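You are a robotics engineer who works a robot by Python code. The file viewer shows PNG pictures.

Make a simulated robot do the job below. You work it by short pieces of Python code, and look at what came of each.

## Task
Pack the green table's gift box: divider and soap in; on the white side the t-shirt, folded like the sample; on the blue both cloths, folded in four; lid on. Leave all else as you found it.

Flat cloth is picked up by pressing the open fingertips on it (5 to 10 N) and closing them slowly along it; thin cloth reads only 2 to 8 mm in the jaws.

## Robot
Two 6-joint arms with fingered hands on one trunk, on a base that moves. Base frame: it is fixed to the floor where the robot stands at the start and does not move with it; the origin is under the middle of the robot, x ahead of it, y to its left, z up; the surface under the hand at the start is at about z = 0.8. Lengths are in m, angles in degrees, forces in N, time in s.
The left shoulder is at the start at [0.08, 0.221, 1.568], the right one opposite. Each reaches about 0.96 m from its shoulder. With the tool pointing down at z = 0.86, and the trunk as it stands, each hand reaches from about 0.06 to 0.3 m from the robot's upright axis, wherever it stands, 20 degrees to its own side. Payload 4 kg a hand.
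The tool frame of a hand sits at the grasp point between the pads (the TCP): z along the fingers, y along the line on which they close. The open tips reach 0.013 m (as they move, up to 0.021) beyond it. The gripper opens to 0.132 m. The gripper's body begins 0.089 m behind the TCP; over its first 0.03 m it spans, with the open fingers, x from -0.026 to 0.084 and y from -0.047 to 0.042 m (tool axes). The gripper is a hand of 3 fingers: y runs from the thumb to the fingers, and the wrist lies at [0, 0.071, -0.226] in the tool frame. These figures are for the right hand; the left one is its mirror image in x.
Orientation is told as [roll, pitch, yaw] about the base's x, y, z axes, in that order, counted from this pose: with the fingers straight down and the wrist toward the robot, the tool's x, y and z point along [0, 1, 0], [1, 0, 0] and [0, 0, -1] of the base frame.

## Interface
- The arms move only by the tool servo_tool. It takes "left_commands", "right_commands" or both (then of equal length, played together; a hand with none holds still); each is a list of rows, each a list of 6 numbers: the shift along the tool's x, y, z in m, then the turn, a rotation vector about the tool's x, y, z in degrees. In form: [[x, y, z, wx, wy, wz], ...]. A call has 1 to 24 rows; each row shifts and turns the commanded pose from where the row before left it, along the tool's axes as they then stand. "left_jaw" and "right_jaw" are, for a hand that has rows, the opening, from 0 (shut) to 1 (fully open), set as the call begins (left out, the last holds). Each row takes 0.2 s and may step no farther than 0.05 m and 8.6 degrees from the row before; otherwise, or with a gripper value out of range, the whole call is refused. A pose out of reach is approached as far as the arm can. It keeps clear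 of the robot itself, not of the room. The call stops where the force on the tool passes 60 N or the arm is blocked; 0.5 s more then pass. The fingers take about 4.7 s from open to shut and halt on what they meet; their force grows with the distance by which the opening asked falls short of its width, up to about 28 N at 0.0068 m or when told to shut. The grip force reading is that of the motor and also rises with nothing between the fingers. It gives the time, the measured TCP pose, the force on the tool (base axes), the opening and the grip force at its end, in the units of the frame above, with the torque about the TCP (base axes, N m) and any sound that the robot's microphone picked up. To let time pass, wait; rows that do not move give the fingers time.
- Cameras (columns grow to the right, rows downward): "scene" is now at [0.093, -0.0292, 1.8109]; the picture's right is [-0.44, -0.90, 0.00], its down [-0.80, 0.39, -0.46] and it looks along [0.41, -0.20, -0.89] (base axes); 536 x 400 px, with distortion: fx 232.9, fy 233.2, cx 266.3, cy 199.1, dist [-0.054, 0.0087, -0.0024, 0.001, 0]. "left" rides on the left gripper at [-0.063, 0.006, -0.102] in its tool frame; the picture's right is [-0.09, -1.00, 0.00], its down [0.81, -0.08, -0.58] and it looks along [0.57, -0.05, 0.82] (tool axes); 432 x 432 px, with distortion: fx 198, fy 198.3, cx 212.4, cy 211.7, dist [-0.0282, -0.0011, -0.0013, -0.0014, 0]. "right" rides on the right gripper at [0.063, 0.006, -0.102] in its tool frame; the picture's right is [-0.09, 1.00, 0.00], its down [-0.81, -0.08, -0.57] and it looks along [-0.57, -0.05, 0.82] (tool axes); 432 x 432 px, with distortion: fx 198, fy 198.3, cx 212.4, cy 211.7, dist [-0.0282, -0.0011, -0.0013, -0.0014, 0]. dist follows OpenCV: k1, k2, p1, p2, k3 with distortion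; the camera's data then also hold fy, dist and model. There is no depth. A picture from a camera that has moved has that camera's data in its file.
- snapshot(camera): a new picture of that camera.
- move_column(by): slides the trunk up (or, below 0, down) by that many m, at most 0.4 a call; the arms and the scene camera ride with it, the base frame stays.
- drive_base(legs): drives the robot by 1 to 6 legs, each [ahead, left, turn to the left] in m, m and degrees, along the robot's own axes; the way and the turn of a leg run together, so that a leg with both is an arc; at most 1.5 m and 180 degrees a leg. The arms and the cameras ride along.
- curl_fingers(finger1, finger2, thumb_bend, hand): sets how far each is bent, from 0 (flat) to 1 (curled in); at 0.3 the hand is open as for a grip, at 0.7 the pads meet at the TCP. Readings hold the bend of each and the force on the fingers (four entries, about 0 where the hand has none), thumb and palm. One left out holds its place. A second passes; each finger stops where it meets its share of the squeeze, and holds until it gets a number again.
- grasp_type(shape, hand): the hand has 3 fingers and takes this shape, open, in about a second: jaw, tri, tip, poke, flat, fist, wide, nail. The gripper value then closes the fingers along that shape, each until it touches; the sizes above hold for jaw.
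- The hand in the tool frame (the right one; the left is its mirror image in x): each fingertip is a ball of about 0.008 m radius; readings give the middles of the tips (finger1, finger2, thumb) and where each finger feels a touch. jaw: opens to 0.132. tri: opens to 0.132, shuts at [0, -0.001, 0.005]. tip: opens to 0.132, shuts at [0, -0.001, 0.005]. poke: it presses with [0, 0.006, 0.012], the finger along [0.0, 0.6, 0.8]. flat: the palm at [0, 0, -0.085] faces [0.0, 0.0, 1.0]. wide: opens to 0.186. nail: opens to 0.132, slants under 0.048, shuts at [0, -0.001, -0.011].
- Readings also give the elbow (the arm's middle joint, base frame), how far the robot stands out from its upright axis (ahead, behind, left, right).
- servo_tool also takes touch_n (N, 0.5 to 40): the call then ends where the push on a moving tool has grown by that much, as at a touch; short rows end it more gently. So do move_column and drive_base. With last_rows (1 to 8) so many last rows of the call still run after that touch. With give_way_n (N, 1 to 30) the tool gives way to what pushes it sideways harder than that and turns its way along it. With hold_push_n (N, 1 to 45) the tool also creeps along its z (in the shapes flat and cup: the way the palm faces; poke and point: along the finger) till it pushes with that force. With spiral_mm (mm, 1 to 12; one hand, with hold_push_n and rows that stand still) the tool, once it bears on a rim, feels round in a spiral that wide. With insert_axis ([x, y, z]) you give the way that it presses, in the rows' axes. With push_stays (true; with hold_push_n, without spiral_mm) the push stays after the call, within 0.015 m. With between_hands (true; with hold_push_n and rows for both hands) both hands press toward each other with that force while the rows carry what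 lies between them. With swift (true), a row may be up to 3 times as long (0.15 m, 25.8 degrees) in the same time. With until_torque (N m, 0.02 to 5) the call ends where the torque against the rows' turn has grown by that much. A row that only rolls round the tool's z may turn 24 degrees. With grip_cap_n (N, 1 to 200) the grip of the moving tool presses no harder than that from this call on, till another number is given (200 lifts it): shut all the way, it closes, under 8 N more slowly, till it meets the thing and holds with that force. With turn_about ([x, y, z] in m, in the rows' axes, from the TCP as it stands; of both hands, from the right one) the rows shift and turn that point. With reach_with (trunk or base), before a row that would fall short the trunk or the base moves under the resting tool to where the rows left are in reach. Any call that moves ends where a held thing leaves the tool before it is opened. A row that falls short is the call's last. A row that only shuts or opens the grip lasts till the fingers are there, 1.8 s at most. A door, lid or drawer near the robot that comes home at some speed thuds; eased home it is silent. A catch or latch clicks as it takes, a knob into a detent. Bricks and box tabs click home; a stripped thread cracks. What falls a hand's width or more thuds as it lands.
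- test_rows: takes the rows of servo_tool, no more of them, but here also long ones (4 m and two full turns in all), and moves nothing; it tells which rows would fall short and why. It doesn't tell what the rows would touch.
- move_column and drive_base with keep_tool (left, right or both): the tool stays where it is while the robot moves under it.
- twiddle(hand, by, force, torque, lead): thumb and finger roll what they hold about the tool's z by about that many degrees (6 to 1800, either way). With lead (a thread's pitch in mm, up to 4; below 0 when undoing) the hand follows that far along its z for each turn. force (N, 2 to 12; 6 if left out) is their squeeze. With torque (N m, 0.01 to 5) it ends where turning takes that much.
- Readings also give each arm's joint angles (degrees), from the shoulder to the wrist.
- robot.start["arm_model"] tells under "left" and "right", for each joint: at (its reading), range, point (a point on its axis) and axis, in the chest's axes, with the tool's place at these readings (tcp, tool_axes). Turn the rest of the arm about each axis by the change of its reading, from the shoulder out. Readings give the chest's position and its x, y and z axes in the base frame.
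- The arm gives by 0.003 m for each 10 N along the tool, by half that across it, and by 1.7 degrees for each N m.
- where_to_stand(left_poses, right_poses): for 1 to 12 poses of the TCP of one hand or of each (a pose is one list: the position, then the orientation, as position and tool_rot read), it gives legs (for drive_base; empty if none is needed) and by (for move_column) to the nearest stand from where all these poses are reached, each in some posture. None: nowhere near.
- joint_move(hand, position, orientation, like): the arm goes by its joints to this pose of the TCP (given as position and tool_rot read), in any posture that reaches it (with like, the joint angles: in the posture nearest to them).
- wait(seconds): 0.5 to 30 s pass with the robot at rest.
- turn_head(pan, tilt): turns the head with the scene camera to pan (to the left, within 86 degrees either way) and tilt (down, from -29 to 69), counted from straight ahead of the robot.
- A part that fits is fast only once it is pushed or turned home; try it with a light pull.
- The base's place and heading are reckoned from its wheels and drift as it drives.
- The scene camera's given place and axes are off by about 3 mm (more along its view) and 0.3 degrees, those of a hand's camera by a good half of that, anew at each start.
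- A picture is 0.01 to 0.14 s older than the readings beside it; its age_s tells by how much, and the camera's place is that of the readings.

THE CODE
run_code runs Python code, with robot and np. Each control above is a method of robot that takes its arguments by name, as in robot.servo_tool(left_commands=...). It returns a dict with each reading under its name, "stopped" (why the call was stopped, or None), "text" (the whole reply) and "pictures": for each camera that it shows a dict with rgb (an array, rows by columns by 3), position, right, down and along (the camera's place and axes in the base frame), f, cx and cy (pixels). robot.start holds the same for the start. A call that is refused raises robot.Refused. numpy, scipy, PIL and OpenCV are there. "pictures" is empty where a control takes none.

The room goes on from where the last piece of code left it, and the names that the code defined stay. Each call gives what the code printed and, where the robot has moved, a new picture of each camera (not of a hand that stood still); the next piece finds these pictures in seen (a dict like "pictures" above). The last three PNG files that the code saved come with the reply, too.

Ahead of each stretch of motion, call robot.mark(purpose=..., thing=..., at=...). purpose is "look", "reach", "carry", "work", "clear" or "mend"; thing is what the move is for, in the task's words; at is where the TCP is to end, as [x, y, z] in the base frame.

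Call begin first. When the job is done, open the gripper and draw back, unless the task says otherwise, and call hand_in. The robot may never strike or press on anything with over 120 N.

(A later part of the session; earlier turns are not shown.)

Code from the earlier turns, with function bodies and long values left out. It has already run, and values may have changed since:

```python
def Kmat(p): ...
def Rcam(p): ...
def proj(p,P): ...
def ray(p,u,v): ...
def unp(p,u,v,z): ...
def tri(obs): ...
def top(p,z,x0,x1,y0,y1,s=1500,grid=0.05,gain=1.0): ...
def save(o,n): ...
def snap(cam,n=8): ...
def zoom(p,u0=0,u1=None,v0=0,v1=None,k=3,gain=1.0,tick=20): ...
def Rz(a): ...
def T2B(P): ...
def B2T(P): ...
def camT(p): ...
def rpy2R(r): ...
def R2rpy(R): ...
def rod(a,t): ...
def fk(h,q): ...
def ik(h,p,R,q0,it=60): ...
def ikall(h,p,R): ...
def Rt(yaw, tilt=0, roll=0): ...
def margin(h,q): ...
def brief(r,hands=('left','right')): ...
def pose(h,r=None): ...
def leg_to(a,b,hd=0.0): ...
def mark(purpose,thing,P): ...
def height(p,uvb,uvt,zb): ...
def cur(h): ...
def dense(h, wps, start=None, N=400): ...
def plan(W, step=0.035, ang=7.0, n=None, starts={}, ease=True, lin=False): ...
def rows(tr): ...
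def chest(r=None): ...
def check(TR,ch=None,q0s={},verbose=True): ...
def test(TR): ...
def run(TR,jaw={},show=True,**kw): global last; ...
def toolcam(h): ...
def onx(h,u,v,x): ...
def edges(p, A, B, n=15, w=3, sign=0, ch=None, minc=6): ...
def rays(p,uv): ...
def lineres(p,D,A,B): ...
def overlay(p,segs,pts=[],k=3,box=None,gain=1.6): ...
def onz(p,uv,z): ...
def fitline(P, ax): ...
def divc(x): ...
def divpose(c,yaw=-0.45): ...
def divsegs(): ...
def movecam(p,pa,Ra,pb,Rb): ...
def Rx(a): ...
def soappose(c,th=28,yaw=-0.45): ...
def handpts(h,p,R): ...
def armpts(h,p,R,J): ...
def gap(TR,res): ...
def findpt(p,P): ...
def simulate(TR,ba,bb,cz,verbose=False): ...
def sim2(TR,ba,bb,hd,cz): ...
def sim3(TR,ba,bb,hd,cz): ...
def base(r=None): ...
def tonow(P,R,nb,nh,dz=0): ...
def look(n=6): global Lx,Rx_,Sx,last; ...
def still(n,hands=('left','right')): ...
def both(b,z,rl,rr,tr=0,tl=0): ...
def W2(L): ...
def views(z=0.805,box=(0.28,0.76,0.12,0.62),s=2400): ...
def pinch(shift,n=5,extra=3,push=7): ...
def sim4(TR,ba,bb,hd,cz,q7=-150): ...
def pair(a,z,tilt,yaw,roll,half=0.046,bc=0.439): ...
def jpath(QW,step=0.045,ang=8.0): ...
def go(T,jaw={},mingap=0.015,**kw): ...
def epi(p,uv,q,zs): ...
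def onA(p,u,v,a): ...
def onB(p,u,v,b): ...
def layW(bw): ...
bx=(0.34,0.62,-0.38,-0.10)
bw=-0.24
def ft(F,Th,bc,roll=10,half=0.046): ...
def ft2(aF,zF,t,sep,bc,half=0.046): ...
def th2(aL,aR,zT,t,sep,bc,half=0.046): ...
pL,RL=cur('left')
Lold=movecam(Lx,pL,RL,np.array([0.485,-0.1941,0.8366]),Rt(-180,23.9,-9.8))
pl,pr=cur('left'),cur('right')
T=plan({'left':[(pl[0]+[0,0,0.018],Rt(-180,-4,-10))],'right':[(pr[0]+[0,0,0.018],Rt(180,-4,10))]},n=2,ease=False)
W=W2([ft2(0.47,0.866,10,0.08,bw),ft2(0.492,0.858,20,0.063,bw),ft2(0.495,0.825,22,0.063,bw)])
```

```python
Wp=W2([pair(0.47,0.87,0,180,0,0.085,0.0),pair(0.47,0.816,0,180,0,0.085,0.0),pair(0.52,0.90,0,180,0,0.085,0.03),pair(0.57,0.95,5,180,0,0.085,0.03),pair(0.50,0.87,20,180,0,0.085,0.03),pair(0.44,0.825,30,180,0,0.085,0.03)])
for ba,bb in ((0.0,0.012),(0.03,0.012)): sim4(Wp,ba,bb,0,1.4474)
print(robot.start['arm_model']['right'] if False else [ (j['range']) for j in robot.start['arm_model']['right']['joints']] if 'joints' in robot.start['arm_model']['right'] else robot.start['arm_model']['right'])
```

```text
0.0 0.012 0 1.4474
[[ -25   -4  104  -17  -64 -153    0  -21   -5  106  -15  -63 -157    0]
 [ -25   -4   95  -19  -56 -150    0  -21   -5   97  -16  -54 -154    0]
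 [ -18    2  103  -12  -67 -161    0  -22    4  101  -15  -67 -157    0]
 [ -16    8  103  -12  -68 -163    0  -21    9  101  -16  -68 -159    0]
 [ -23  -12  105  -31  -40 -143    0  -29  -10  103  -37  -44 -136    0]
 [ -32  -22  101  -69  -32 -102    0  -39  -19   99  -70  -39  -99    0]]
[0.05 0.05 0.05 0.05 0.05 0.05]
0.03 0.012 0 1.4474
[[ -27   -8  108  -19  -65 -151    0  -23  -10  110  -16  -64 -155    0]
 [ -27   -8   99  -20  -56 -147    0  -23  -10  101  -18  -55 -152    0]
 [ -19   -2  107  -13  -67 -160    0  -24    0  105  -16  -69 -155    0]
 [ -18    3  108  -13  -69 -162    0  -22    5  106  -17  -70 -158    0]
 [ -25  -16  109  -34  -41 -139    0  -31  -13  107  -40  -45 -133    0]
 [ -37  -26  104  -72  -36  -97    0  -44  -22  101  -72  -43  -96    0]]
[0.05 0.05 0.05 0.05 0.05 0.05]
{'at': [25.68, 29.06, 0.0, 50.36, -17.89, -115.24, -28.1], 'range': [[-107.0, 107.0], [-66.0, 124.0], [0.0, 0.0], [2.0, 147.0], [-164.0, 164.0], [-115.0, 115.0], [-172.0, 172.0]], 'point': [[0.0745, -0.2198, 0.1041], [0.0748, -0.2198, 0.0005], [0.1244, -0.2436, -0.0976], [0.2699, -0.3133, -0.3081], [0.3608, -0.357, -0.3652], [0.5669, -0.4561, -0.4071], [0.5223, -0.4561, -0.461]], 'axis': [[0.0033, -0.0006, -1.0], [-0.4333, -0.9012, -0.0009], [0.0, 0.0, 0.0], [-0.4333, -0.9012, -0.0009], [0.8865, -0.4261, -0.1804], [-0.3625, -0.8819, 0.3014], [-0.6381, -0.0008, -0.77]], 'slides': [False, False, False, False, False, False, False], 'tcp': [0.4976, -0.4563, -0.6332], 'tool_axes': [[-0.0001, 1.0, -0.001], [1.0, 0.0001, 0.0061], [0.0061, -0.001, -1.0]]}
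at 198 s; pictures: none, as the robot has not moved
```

```python
mark('reach','pink cloth',[0.47,0.0,0.88])
last=robot.drive_base(legs=[leg_to(0.02,0.012,0)])
brief(last)
look(3);S0,L0,R0=Sx,Lx,Rx_
go(plan(W2([pair(0.47,0.885,0,180,0,0.085,0.0)]),step=0.02),jaw={'left':0.3,'right':0.3})
look(4)
bxp=(0.30,0.66,-0.18,0.18)
save(top(Sx,0.801,*bxp,s=2400,grid=0.02,gain=1.5),'a.png');save(top(Rx_,0.801,*bxp,s=2400,grid=0.02,gain=1.3),'b.png');save(top(Lx,0.801,*bxp,s=2400,grid=0.02,gain=1.3),'c.png')
```

```text
t 200.8 stopped None base [0.0196 0.0074] 0.5 chest z 1.4474
  left [0.5211 0.0385 0.93  ] [  10.    10.  -178.8] F [ 0.2 -0.  -0.5] Tq [-0.01 -0.   -0.04] open 0.0449 grip 0.0 ff [0.0, 0.1, 0.1, 0.1, 0.0, 0.0] q [-27.0, -4.0, 0.0, 111.4, -16.1, -58.9, -147.3]
  right [ 0.5221 -0.0542  0.929 ] [ -10.    10.2 -178.7] F [-0.3 -0.3 -0.2] Tq [ 0.06 -0.03  0.01] open 0.0445 grip 0.2 ff [0.0, 0.0, 0.0, 0.0, 0.1, 0.0] q [-19.7, -6.7, 0.0, 114.0, -8.4, -56.8, -157.0]
t 202.5 stopped None base [0.0196 0.0074] 0.5 chest z 1.4474
  left [0.4704 0.0858 0.8849] [   0.2    0.  -179.8] F [0.9 0.1 0.1] Tq [0.01 0.15 0.  ] open 0.0398 grip 0.2 ff [0.0, 0.1, 0.0, 0.1, 0.0, 0.0] q [-26.4, -7.0, 0.0, 110.1, -17.8, -66.9, -152.2]
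  right [ 0.4702 -0.0844  0.885 ] [ -0.1   0.2 180. ] F [-0.1  0.5  0.4] Tq [-0.07  0.    0.  ] open 0.0398 grip 0.1 ff [0.0, 0.1, 0.0, 0.0, 0.0, 0.0] q [-22.4, -8.9, 0.0, 111.9, -15.9, -65.8, -155.5]
   + left joints allow a turn about the tool's z of [10.0, -80.0]
   + right joints allow a turn about the tool's z of [80.0, -10.0]
at 202 s; pictures: scene, right, left, a.png, b.png, c.png
```

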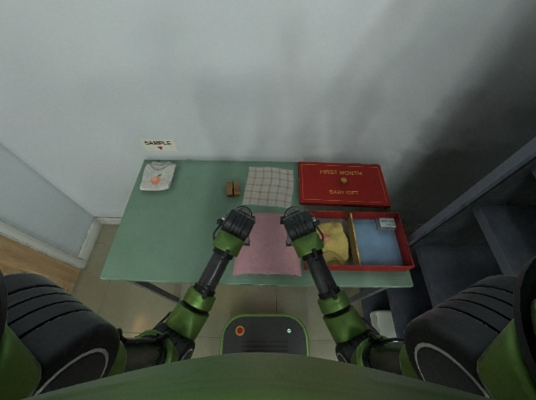

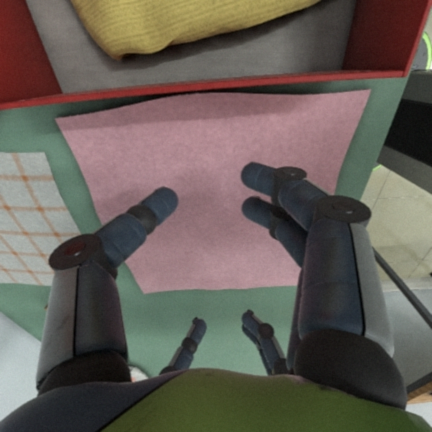

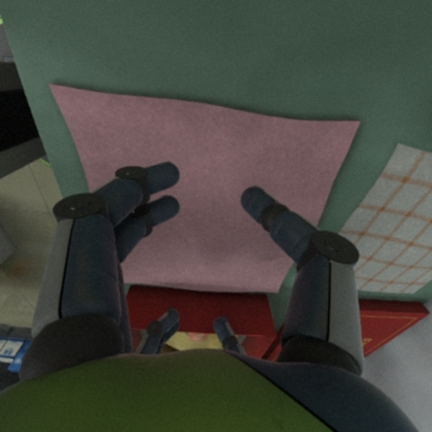

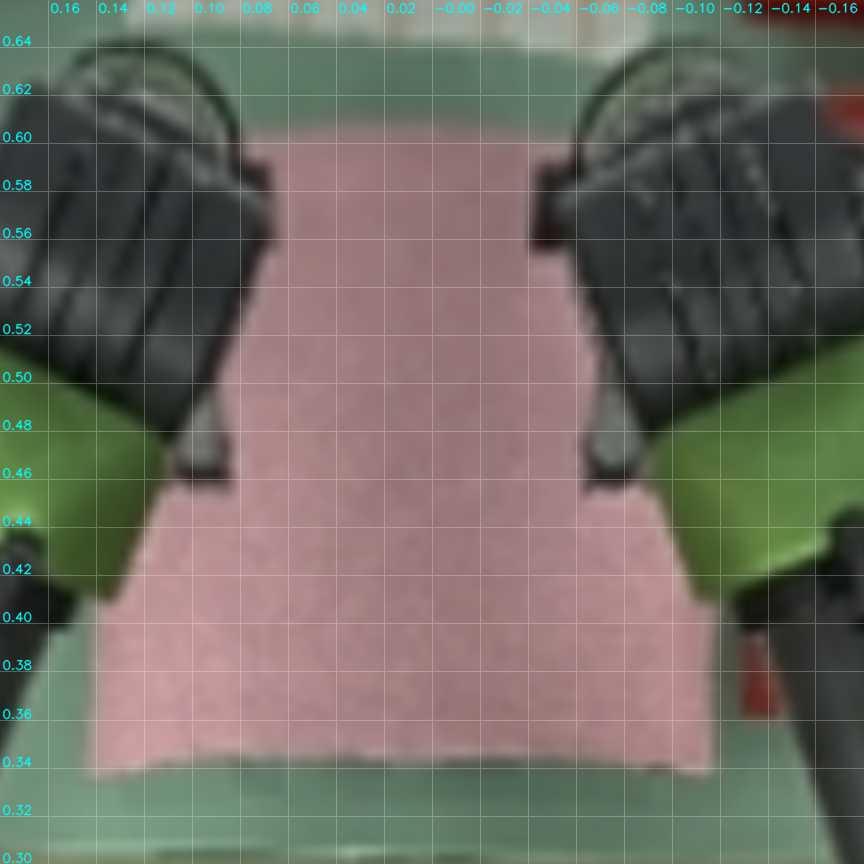

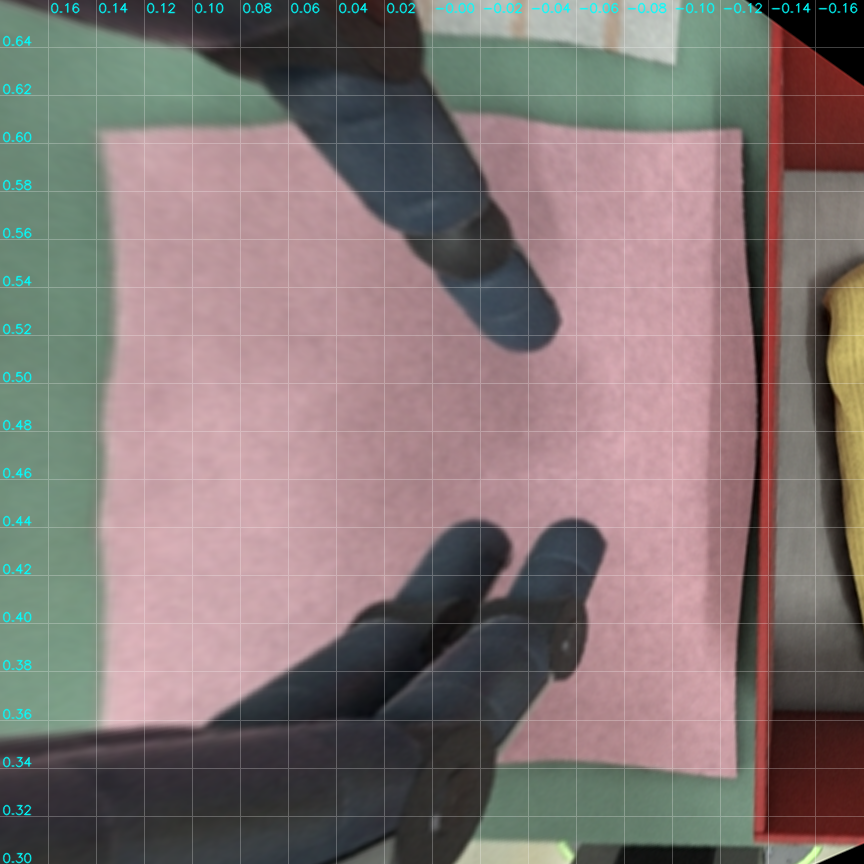

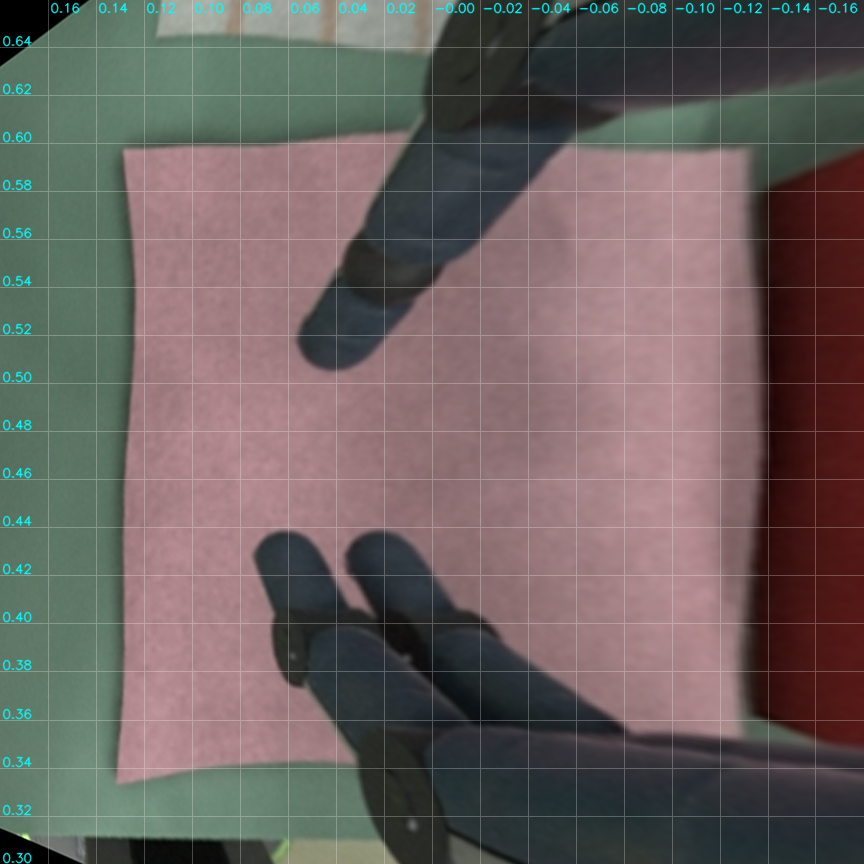

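```python
mark('reach','pink cloth',[0.472,0.0,0.815])
go(plan(W2([pair(0.472,0.8172,0,180,0,0.085,0.0)]),step=0.016),jaw={'left':0.25,'right':0.25})
run(still(4),hold_push_n=7)
pinch({'left':[0,0,0],'right':[0,0,0]},n=5,extra=3,push=7)
look(3)
save(zoom(Sx,210,330,190,290,7),'a.png')
save(zoom(Lx,0,432,60,400,2,1.3),'b.png')
save(zoom(Rx_,0,432,60,400,2,1.3),'c.png')
```

```text
t 204.1 stopped None base [0.0196 0.0074] 0.5 chest z 1.4475
  left [0.4718 0.0854 0.8182] [ -0.3  -0.1 179.7] F [-0.2  0.4  1.8] Tq [-0.    0.03  0.01] open 0.0316 grip 0.0 ff [0.0, 0.1, 0.1, 0.0, 0.1, 0.0] q [-26.5, -6.8, 0.0, 98.7, -19.7, -56.6, -148.8]
  right [ 0.4715 -0.0851  0.8179] [ -0.1  -0.1 180. ] F [ 0.5 -0.9  0.7] Tq [0.07 0.06 0.03] open 0.0324 grip 0.0 ff [0.0, 0.0, 0.0, 0.1, 0.0, 0.0] q [-22.1, -8.8, 0.0, 100.6, -17.4, -55.3, -152.2]
   + left joints allow a turn about the tool's z of [10.0, -100.0]
   + right joints allow a turn about the tool's z of [100.0, -10.0]
t 205.5 stopped None base [0.0196 0.0074] 0.5 chest z 1.4475
  left [0.4714 0.0854 0.8167] [ -0.3   0.  179.7] F [-0.3  1.4  7.1] Tq [-0.04  0.05  0.  ] open 0.0343 grip 0.0 ff [0.0, 0.0, 0.1, 0.1, 0.0, 0.1] q [-26.5, -6.7, 0.0, 98.4, -19.9, -56.2, -148.6]
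  right [ 0.4715 -0.0852  0.8166] [ -0.1  -0.1 180. ] F [-0.2 -0.8  7. ] Tq [-0.05  0.1   0.02] open 0.0328 grip 0.1 ff [0.0, 0.0, 0.0, 0.0, 0.1, 0.0] q [-22.0, -8.6, 0.0, 100.2, -17.3, -55.1, -152.2]
   + left_mean force [0.2, 1.02, 5.21]
   + right_mean force [-0.45, -0.71, 5.94]
   + left joints allow a turn about the tool's z of [10.0, -100.0]
   + right joints allow a turn about the tool's z of [100.0, -10.0]
t 209.5 stopped None base [0.0196 0.0074] 0.5 chest z 1.4474
  left [0.4716 0.0841 0.8174] [ -0.2  -0.  179.7] F [-0.5 -2.   7. ] Tq [0.01 0.07 0.01] open 0.0 grip 27.7 ff [0.0, 0.0, 0.1, 0.0, 0.0, 0.0] q [-26.6, -6.7, 0.0, 98.4, -19.9, -56.3, -148.5]
  right [ 0.4721 -0.0844  0.8167] [  -0.3    0.1 -179.9] F [0.6 1.4 6.5] Tq [0.12 0.13 0.02] open 0.002 grip 28.0 ff [0.1, 0.0, 0.0, 0.0, 0.0, 0.0] q [-22.0, -8.6, 0.0, 100.2, -17.3, -54.9, -152.2]
   + left_mean force [-1.3, -1.52, 6.38]
   + right_mean force [1.06, 0.8, 6.4]
   + left joints allow a turn about the tool's z of [10.0, -100.0]
   + right joints allow a turn about the tool's z of [100.0, -10.0]
at 210 s; pictures: scene, right, left, a.png, b.png, c.png
```

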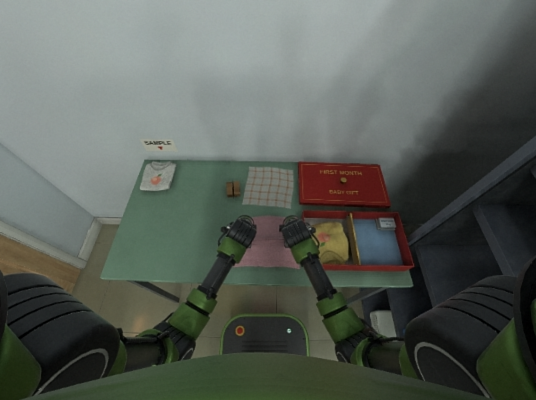

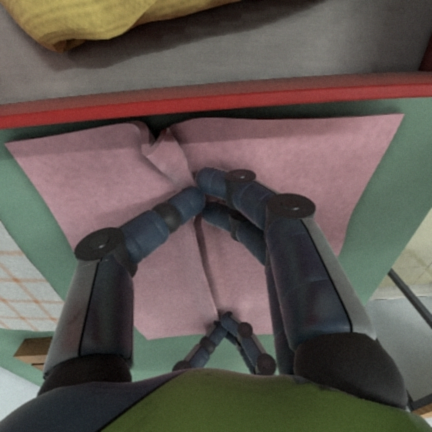

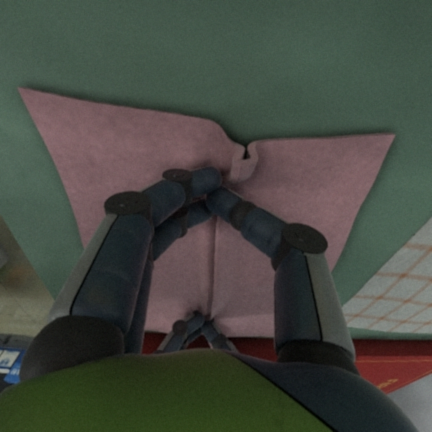

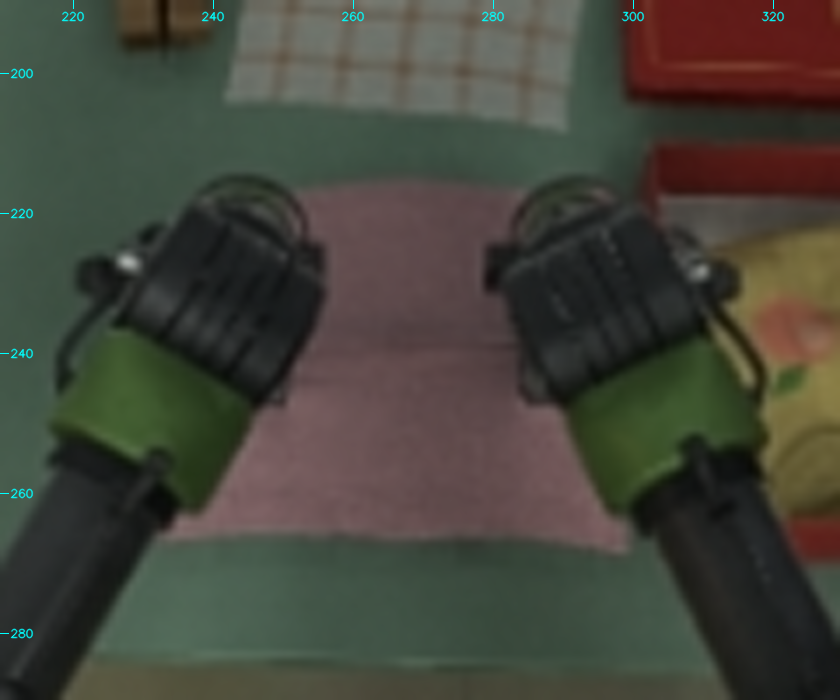

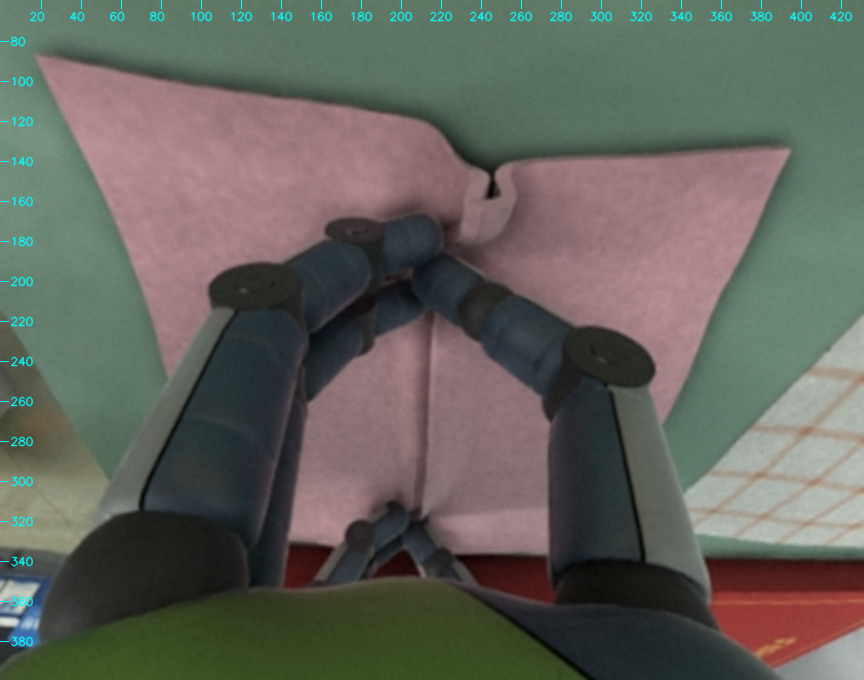

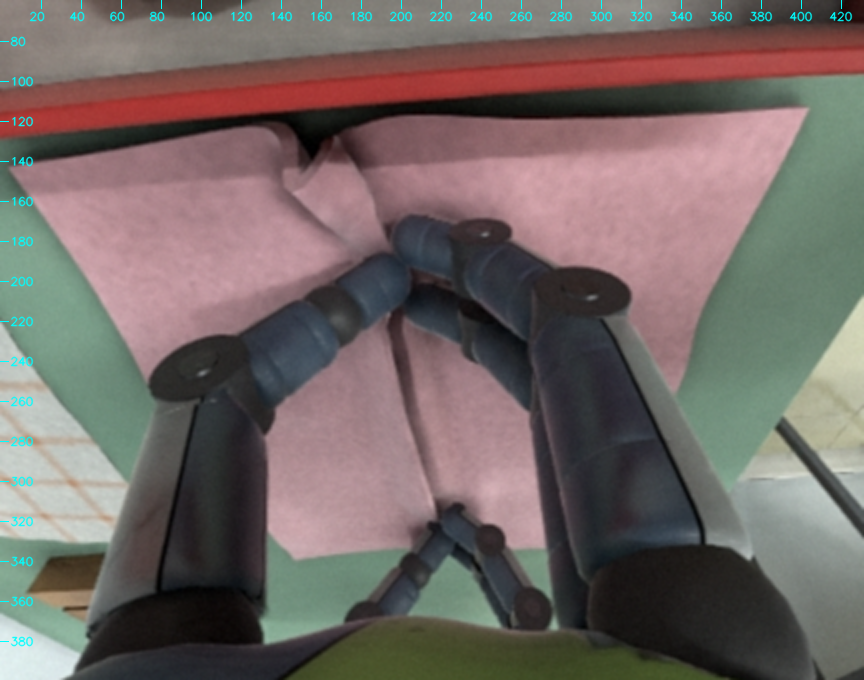

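```python
mark('work','pink cloth',[0.575,0.02,0.945])
W=W2([pair(0.474,0.84,0,180,0,0.084,0.003),pair(0.505,0.905,2,180,0,0.084,0.012),pair(0.575,0.948,5,180,0,0.084,0.02)])
go(plan(W,step=0.018))
look(3)
save(zoom(Sx,210,330,170,270,7),'a.png')
save(zoom(Lx,0,432,30,400,2,1.3),'b.png')
save(zoom(Rx_,0,432,30,400,2,1.3),'c.png')
```

```text
t 210.7 stopped stopped in row 4 (right hand): the held thing left the tool; the commanded pose is now the measured one base [0.0196 0.0074] 0.4 chest z 1.4474
  left [0.4834 0.0922 0.8651] [   0.     0.5 -179.9] F [-0.3  0.6 -0.8] Tq [-0.1  -0.07 -0.04] open 0.0 grip 15.7 ff [0.1, 0.0, 0.1, 0.0, 0.1, 0.0] q [-24.7, -6.2, 0.0, 105.9, -17.6, -62.8, -152.8]
  right [ 0.4826 -0.078   0.8646] [  0.4   0.4 180. ] F [-0.6 -0.5 -0.3] Tq [ 0.06 -0.09  0.  ] open 0.0 grip 22.3 ff [0.0, 0.1, 0.1, 0.0, 0.0, 0.0] q [-23.0, -7.1, 0.0, 106.8, -17.3, -62.7, -153.9]
   + left joints allow a turn about the tool's z of [10.0, -90.0]
   + right joints allow a turn about the tool's z of [90.0, -10.0]
   + stopped in row 4 (right hand) the held thing left the tool; the commanded pose is now the measured one
at 211 s; pictures: scene, right, left, a.png, b.png, c.png
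```

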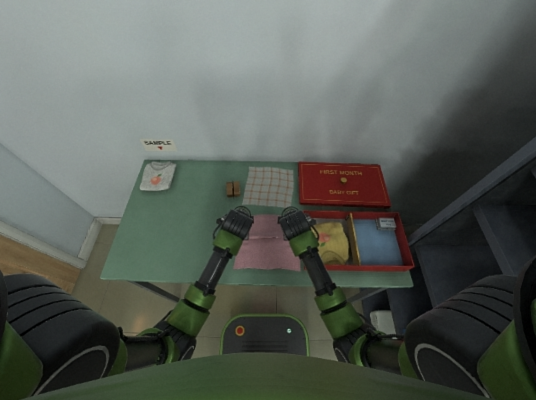

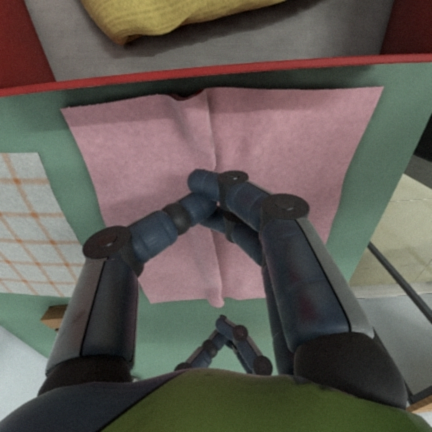

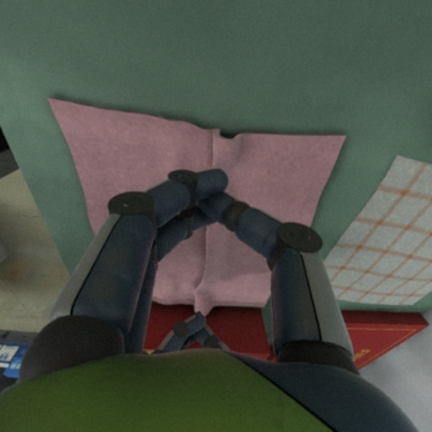

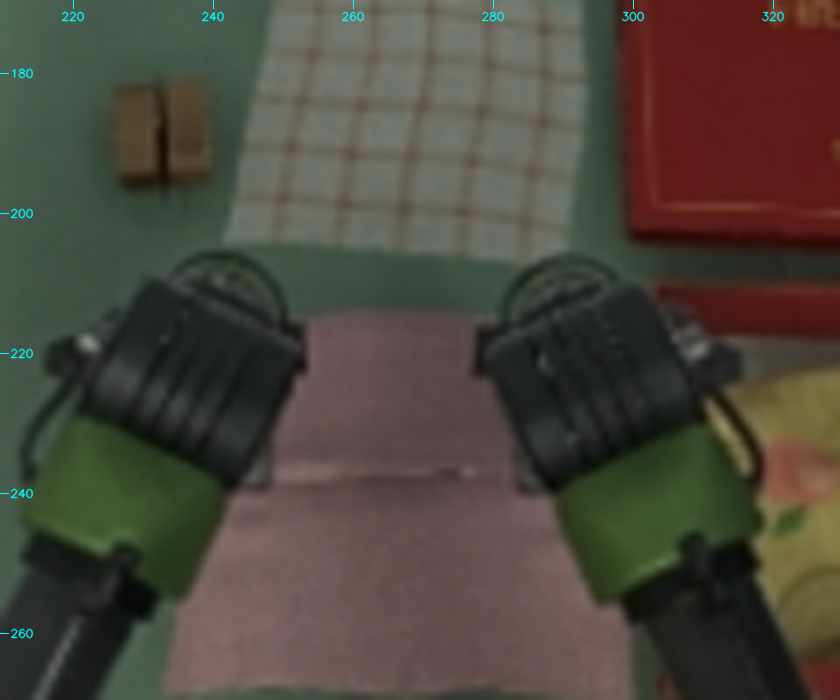

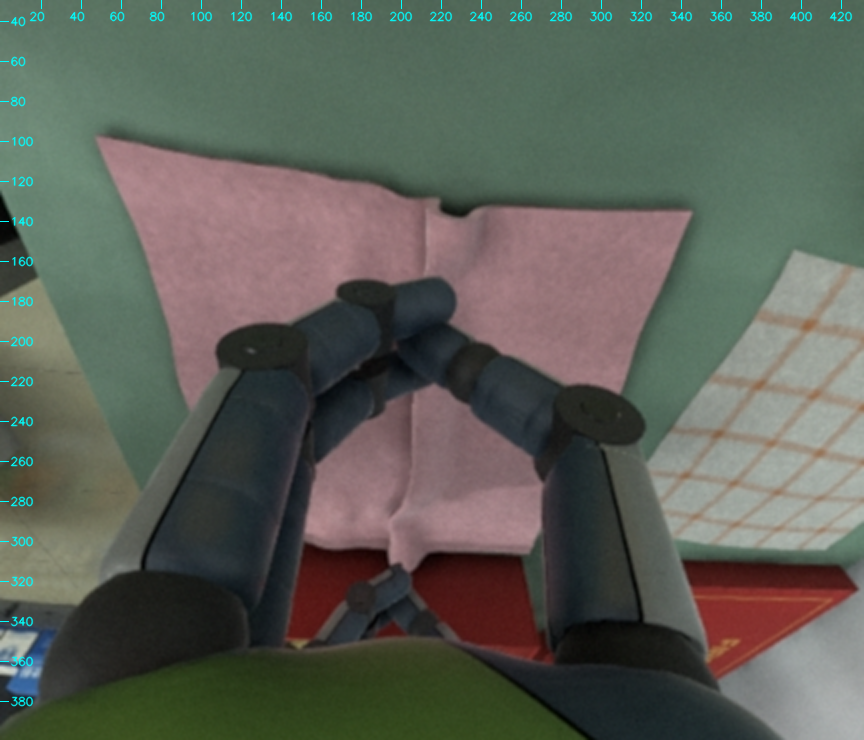

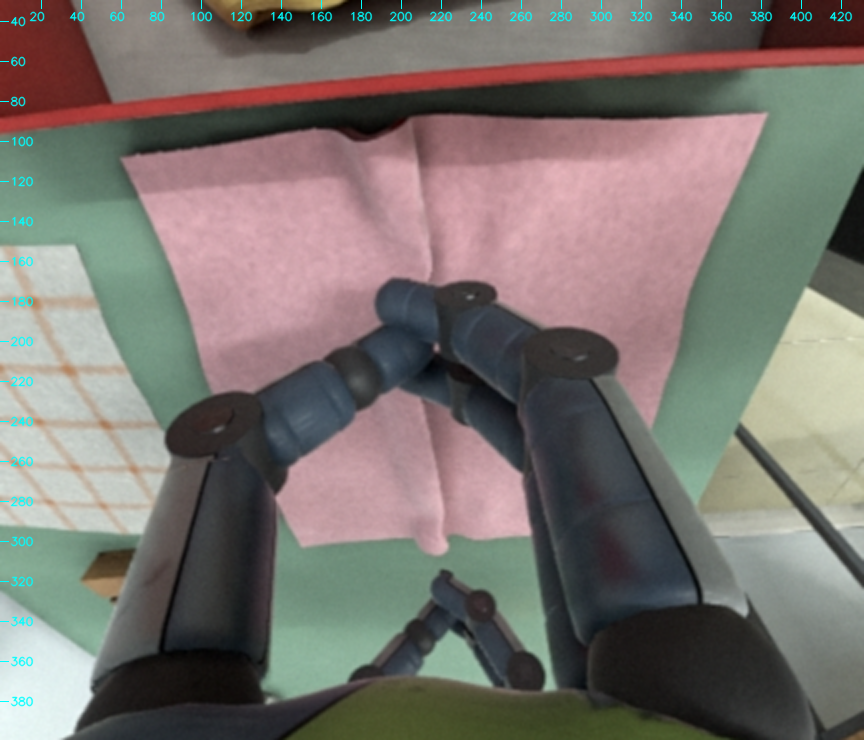

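```python
save(top(Rx_,0.802,*bxp,s=2400,grid=0.02,gain=1.3),'a.png');save(top(Lx,0.802,*bxp,s=2400,grid=0.02,gain=1.3),'b.png')
print(tri([(Rx_,219,306),(Lx,225,138)]));print(tri([(Lx,203,314),(Rx_,190,97)]))
print(last['left_fingertips'],last['right_fingertips'])
```

```text
(array([0.4913, 0.1181, 0.8206]), [np.float64(0.0008), np.float64(0.0008)])
(array([ 0.4921, -0.1298,  0.8193]), [np.float64(0.0007), np.float64(0.0007)])
[[-0.0121, -0.0019, 0.0028], [0.0121, -0.0012, 0.0037], [-0.0002, -0.0017, -0.0006]] [[0.0122, -0.0047, 0.0031], [-0.0123, -0.0023, 0.0019], [0.0001, -0.004, -0.0009]]
at 211 s; pictures: a.png, b.png
```

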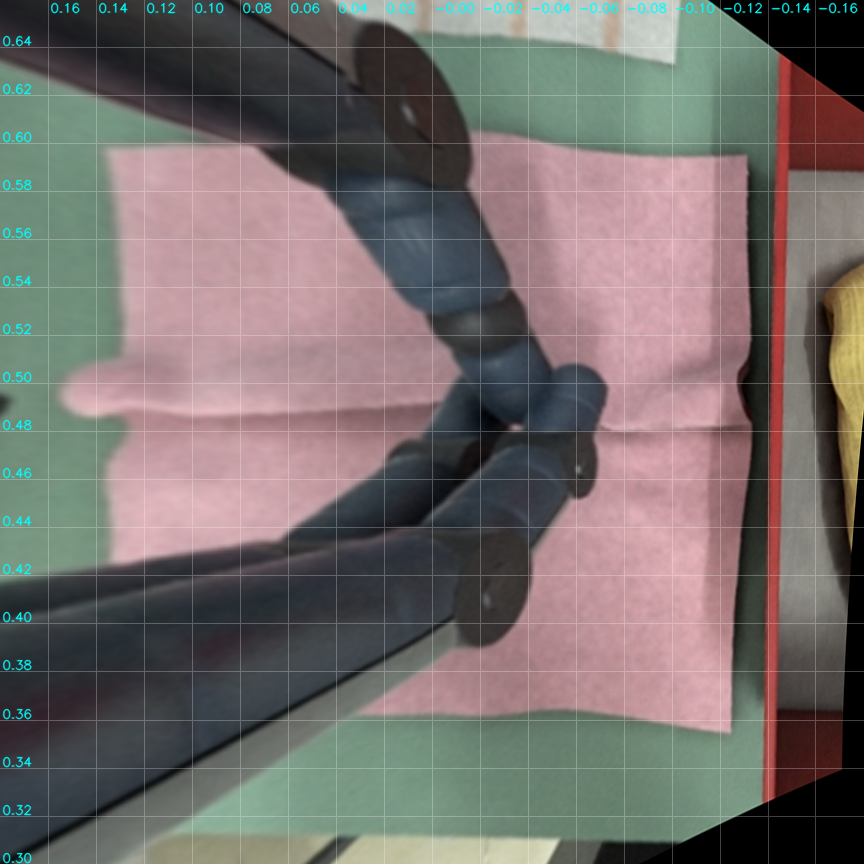

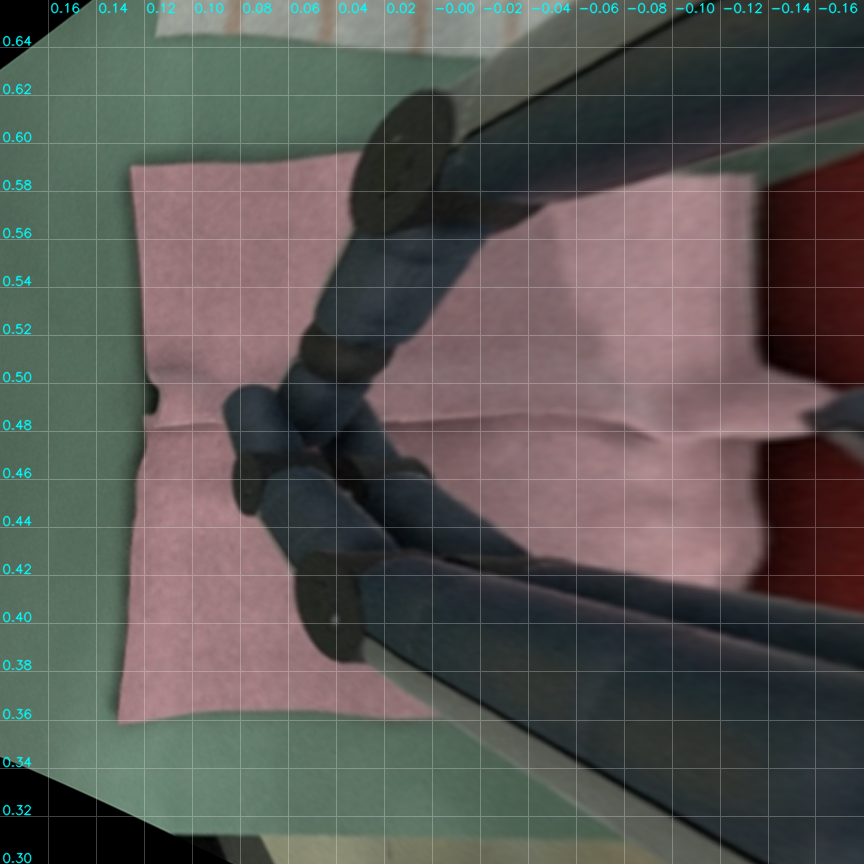

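```python
mark('mend','pink cloth',[0.4775,0.0,0.816])
W=W2([pair(0.480,0.856,-1,180,0,0.084,0.0)])
go(plan(W,n=4,ease=False),jaw={'left':0.35,'right':0.35},show=False)
go(plan(W2([pair(0.478,0.8172,-1.5,180,0,0.084,-0.002)]),step=0.012))
run(still(3),hold_push_n=7)
look(2);save(zoom(Lx,0,432,60,400,2,1.3),'a.png')
pinch({'left':[0,0,0],'right':[0,0,0]},n=5,extra=3,push=7)
look(3)
save(zoom(Lx,0,432,60,400,2,1.3),'b.png')
save(zoom(Rx_,0,432,60,400,2,1.3),'c.png')
```

```text
t 213.7 stopped None base [0.0196 0.0074] 0.5 chest z 1.4475
  left [0.478  0.0818 0.8177] [   0.    -1.4 -179.9] F [0.3 0.9 1.8] Tq [-0.08  0.02  0.01] open 0.046 grip 0.1 ff [0.1, 0.0, 0.0, 0.0, 0.1, 0.0] q [-26.1, -5.0, 0.0, 97.2, -18.7, -57.8, -149.1]
  right [ 0.4779 -0.0857  0.818 ] [  0.1  -1.5 180. ] F [ 0.3 -0.7  1.6] Tq [0.1  0.01 0.02] open 0.0468 grip 0.0 ff [0.0, 0.0, 0.1, 0.1, 0.1, 0.0] q [-21.3, -7.2, 0.0, 99.3, -16.1, -56.7, -153.7]
   + left joints allow a turn about the tool's z of [10.0, -100.0]
   + right joints allow a turn about the tool's z of [100.0, -10.0]
t 214.9 stopped None base [0.0196 0.0074] 0.5 chest z 1.4475
  left [0.4782 0.0816 0.817 ] [   0.    -1.  -179.8] F [-0.7  1.6  8.3] Tq [-0.04 -0.12  0.02] open 0.0449 grip 0.0 ff [0.0, 0.0, 0.0, 0.1, 0.1, 0.0] q [-26.2, -5.0, 0.0, 96.9, -19.1, -57.3, -148.8]
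  right [ 0.4784 -0.0856  0.8173] [  0.  -1. 180.] F [ 0.6 -1.6  8.2] Tq [ 0.14 -0.21  0.  ] open 0.0452 grip 0.0 ff [0.1, 0.0, 0.0, 0.1, 0.0, 0.0] q [-21.3, -7.2, 0.0, 99.1, -16.4, -56.1, -153.4]
   + left_mean force [0.12, 1.27, 5.49]
   + right_mean force [0.05, -1.16, 5.78]
   + left joints allow a turn about the tool's z of [10.0, -100.0]
   + right joints allow a turn about the tool's z of [100.0, -10.0]
t 219.9 stopped None base [0.0196 0.0074] 0.4 chest z 1.4475
  left [0.4784 0.0812 0.8158] [   0.1   -1.3 -179.9] F [-0.7 -0.9  7.3] Tq [-0.07 -0.01 -0.02] open 0.0078 grip 28.5 ff [0.0, 0.0, 0.0, 0.1, 0.0, 0.0] q [-26.0, -4.9, 0.0, 96.6, -18.7, -57.3, -149.0]
  right [ 0.4781 -0.0853  0.8163] [  0.   -1.3 180. ] F [ 0.2 -0.2  7.4] Tq [0.11 0.05 0.03] open 0.0047 grip 28.1 ff [0.0, 0.0, 0.0, 0.0, 0.0, 0.0] q [-21.3, -7.0, 0.0, 98.8, -16.2, -56.3, -153.6]
   + left_mean force [-1.06, -0.81, 6.88]
   + right_mean force [0.37, 0.94, 6.77]
   + left joints allow a turn about the tool's z of [10.0, -100.0]
   + right joints allow a turn about the tool's z of [100.0, -10.0]
at 220 s; pictures: scene, right, left, a.png, b.png, c.png
```

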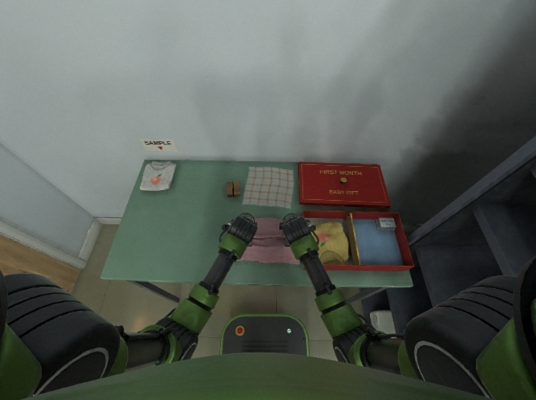

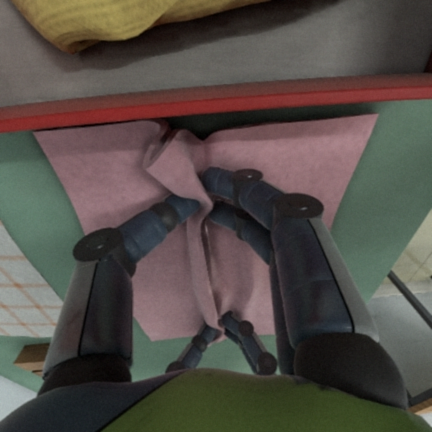

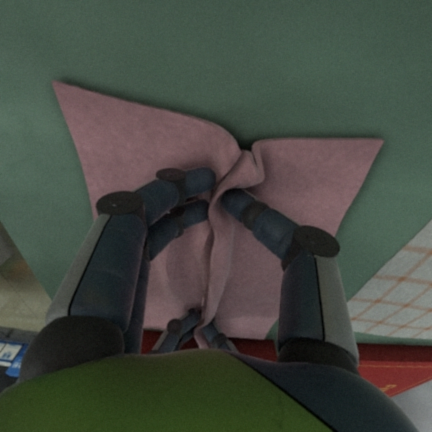

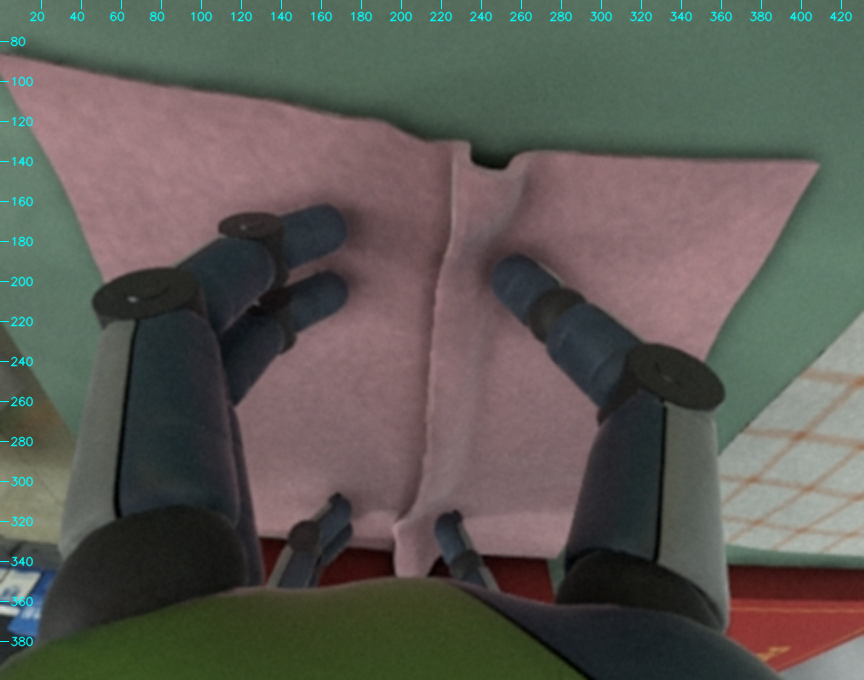

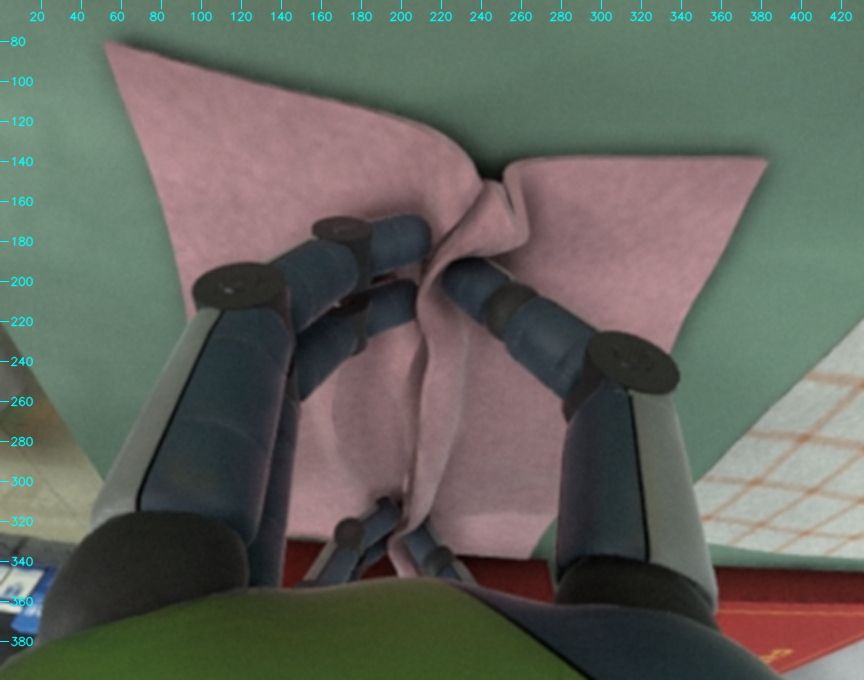

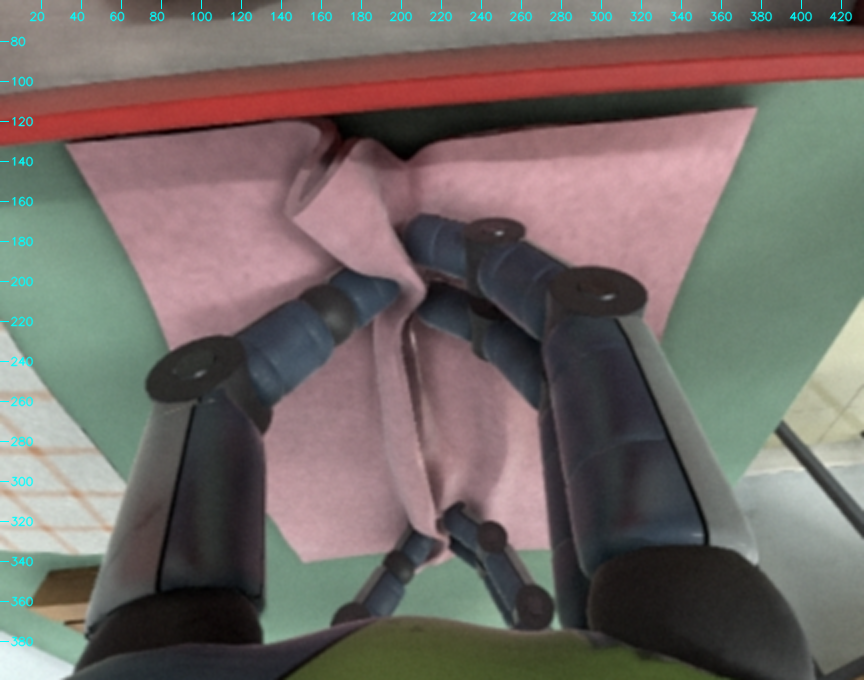

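```python
mark('work','pink cloth',[0.57,0.02,0.935])
W=W2([pair(0.479,0.84,0,180,0,0.0835,0.001),pair(0.505,0.90,2,180,0,0.0835,0.012),pair(0.57,0.937,5,180,0,0.0835,0.02)])
go(plan(W,step=0.016))
look(3)
save(zoom(Sx,210,330,170,270,7),'a.png')
save(zoom(Lx,0,432,30,400,2,1.3),'b.png')
save(zoom(Rx_,0,432,30,400,2,1.3),'c.png')
```

```text
t 222.8 stopped None base [0.0196 0.0074] 0.5 chest z 1.4474
  left [0.5698 0.1036 0.9334] [ -0.1   4.5 179.9] F [ 0.1 -1.7 -0.3] Tq [-0.04  0.06 -0.03] open 0.0074 grip 27.7 ff [0.0, 0.0, 0.1, 0.0, 0.0, 0.0] q [-19.1, 4.5, 0.0, 104.9, -14.1, -66.8, -160.9]
  right [ 0.5699 -0.064   0.9329] [   0.     4.7 -179.9] F [-0.3  1.3  0.1] Tq [ 0.08 -0.02  0.04] open 0.0047 grip 28.0 ff [0.1, 0.1, 0.0, 0.0, 0.0, 0.0] q [-20.6, 4.7, 0.0, 104.4, -16.0, -67.1, -158.4]
   + left joints allow a turn about the tool's z of [0.0, -90.0]
   + right joints allow a turn about the tool's z of [90.0, -10.0]
at 223 s; pictures: scene, right, left, a.png, b.png, c.png
```

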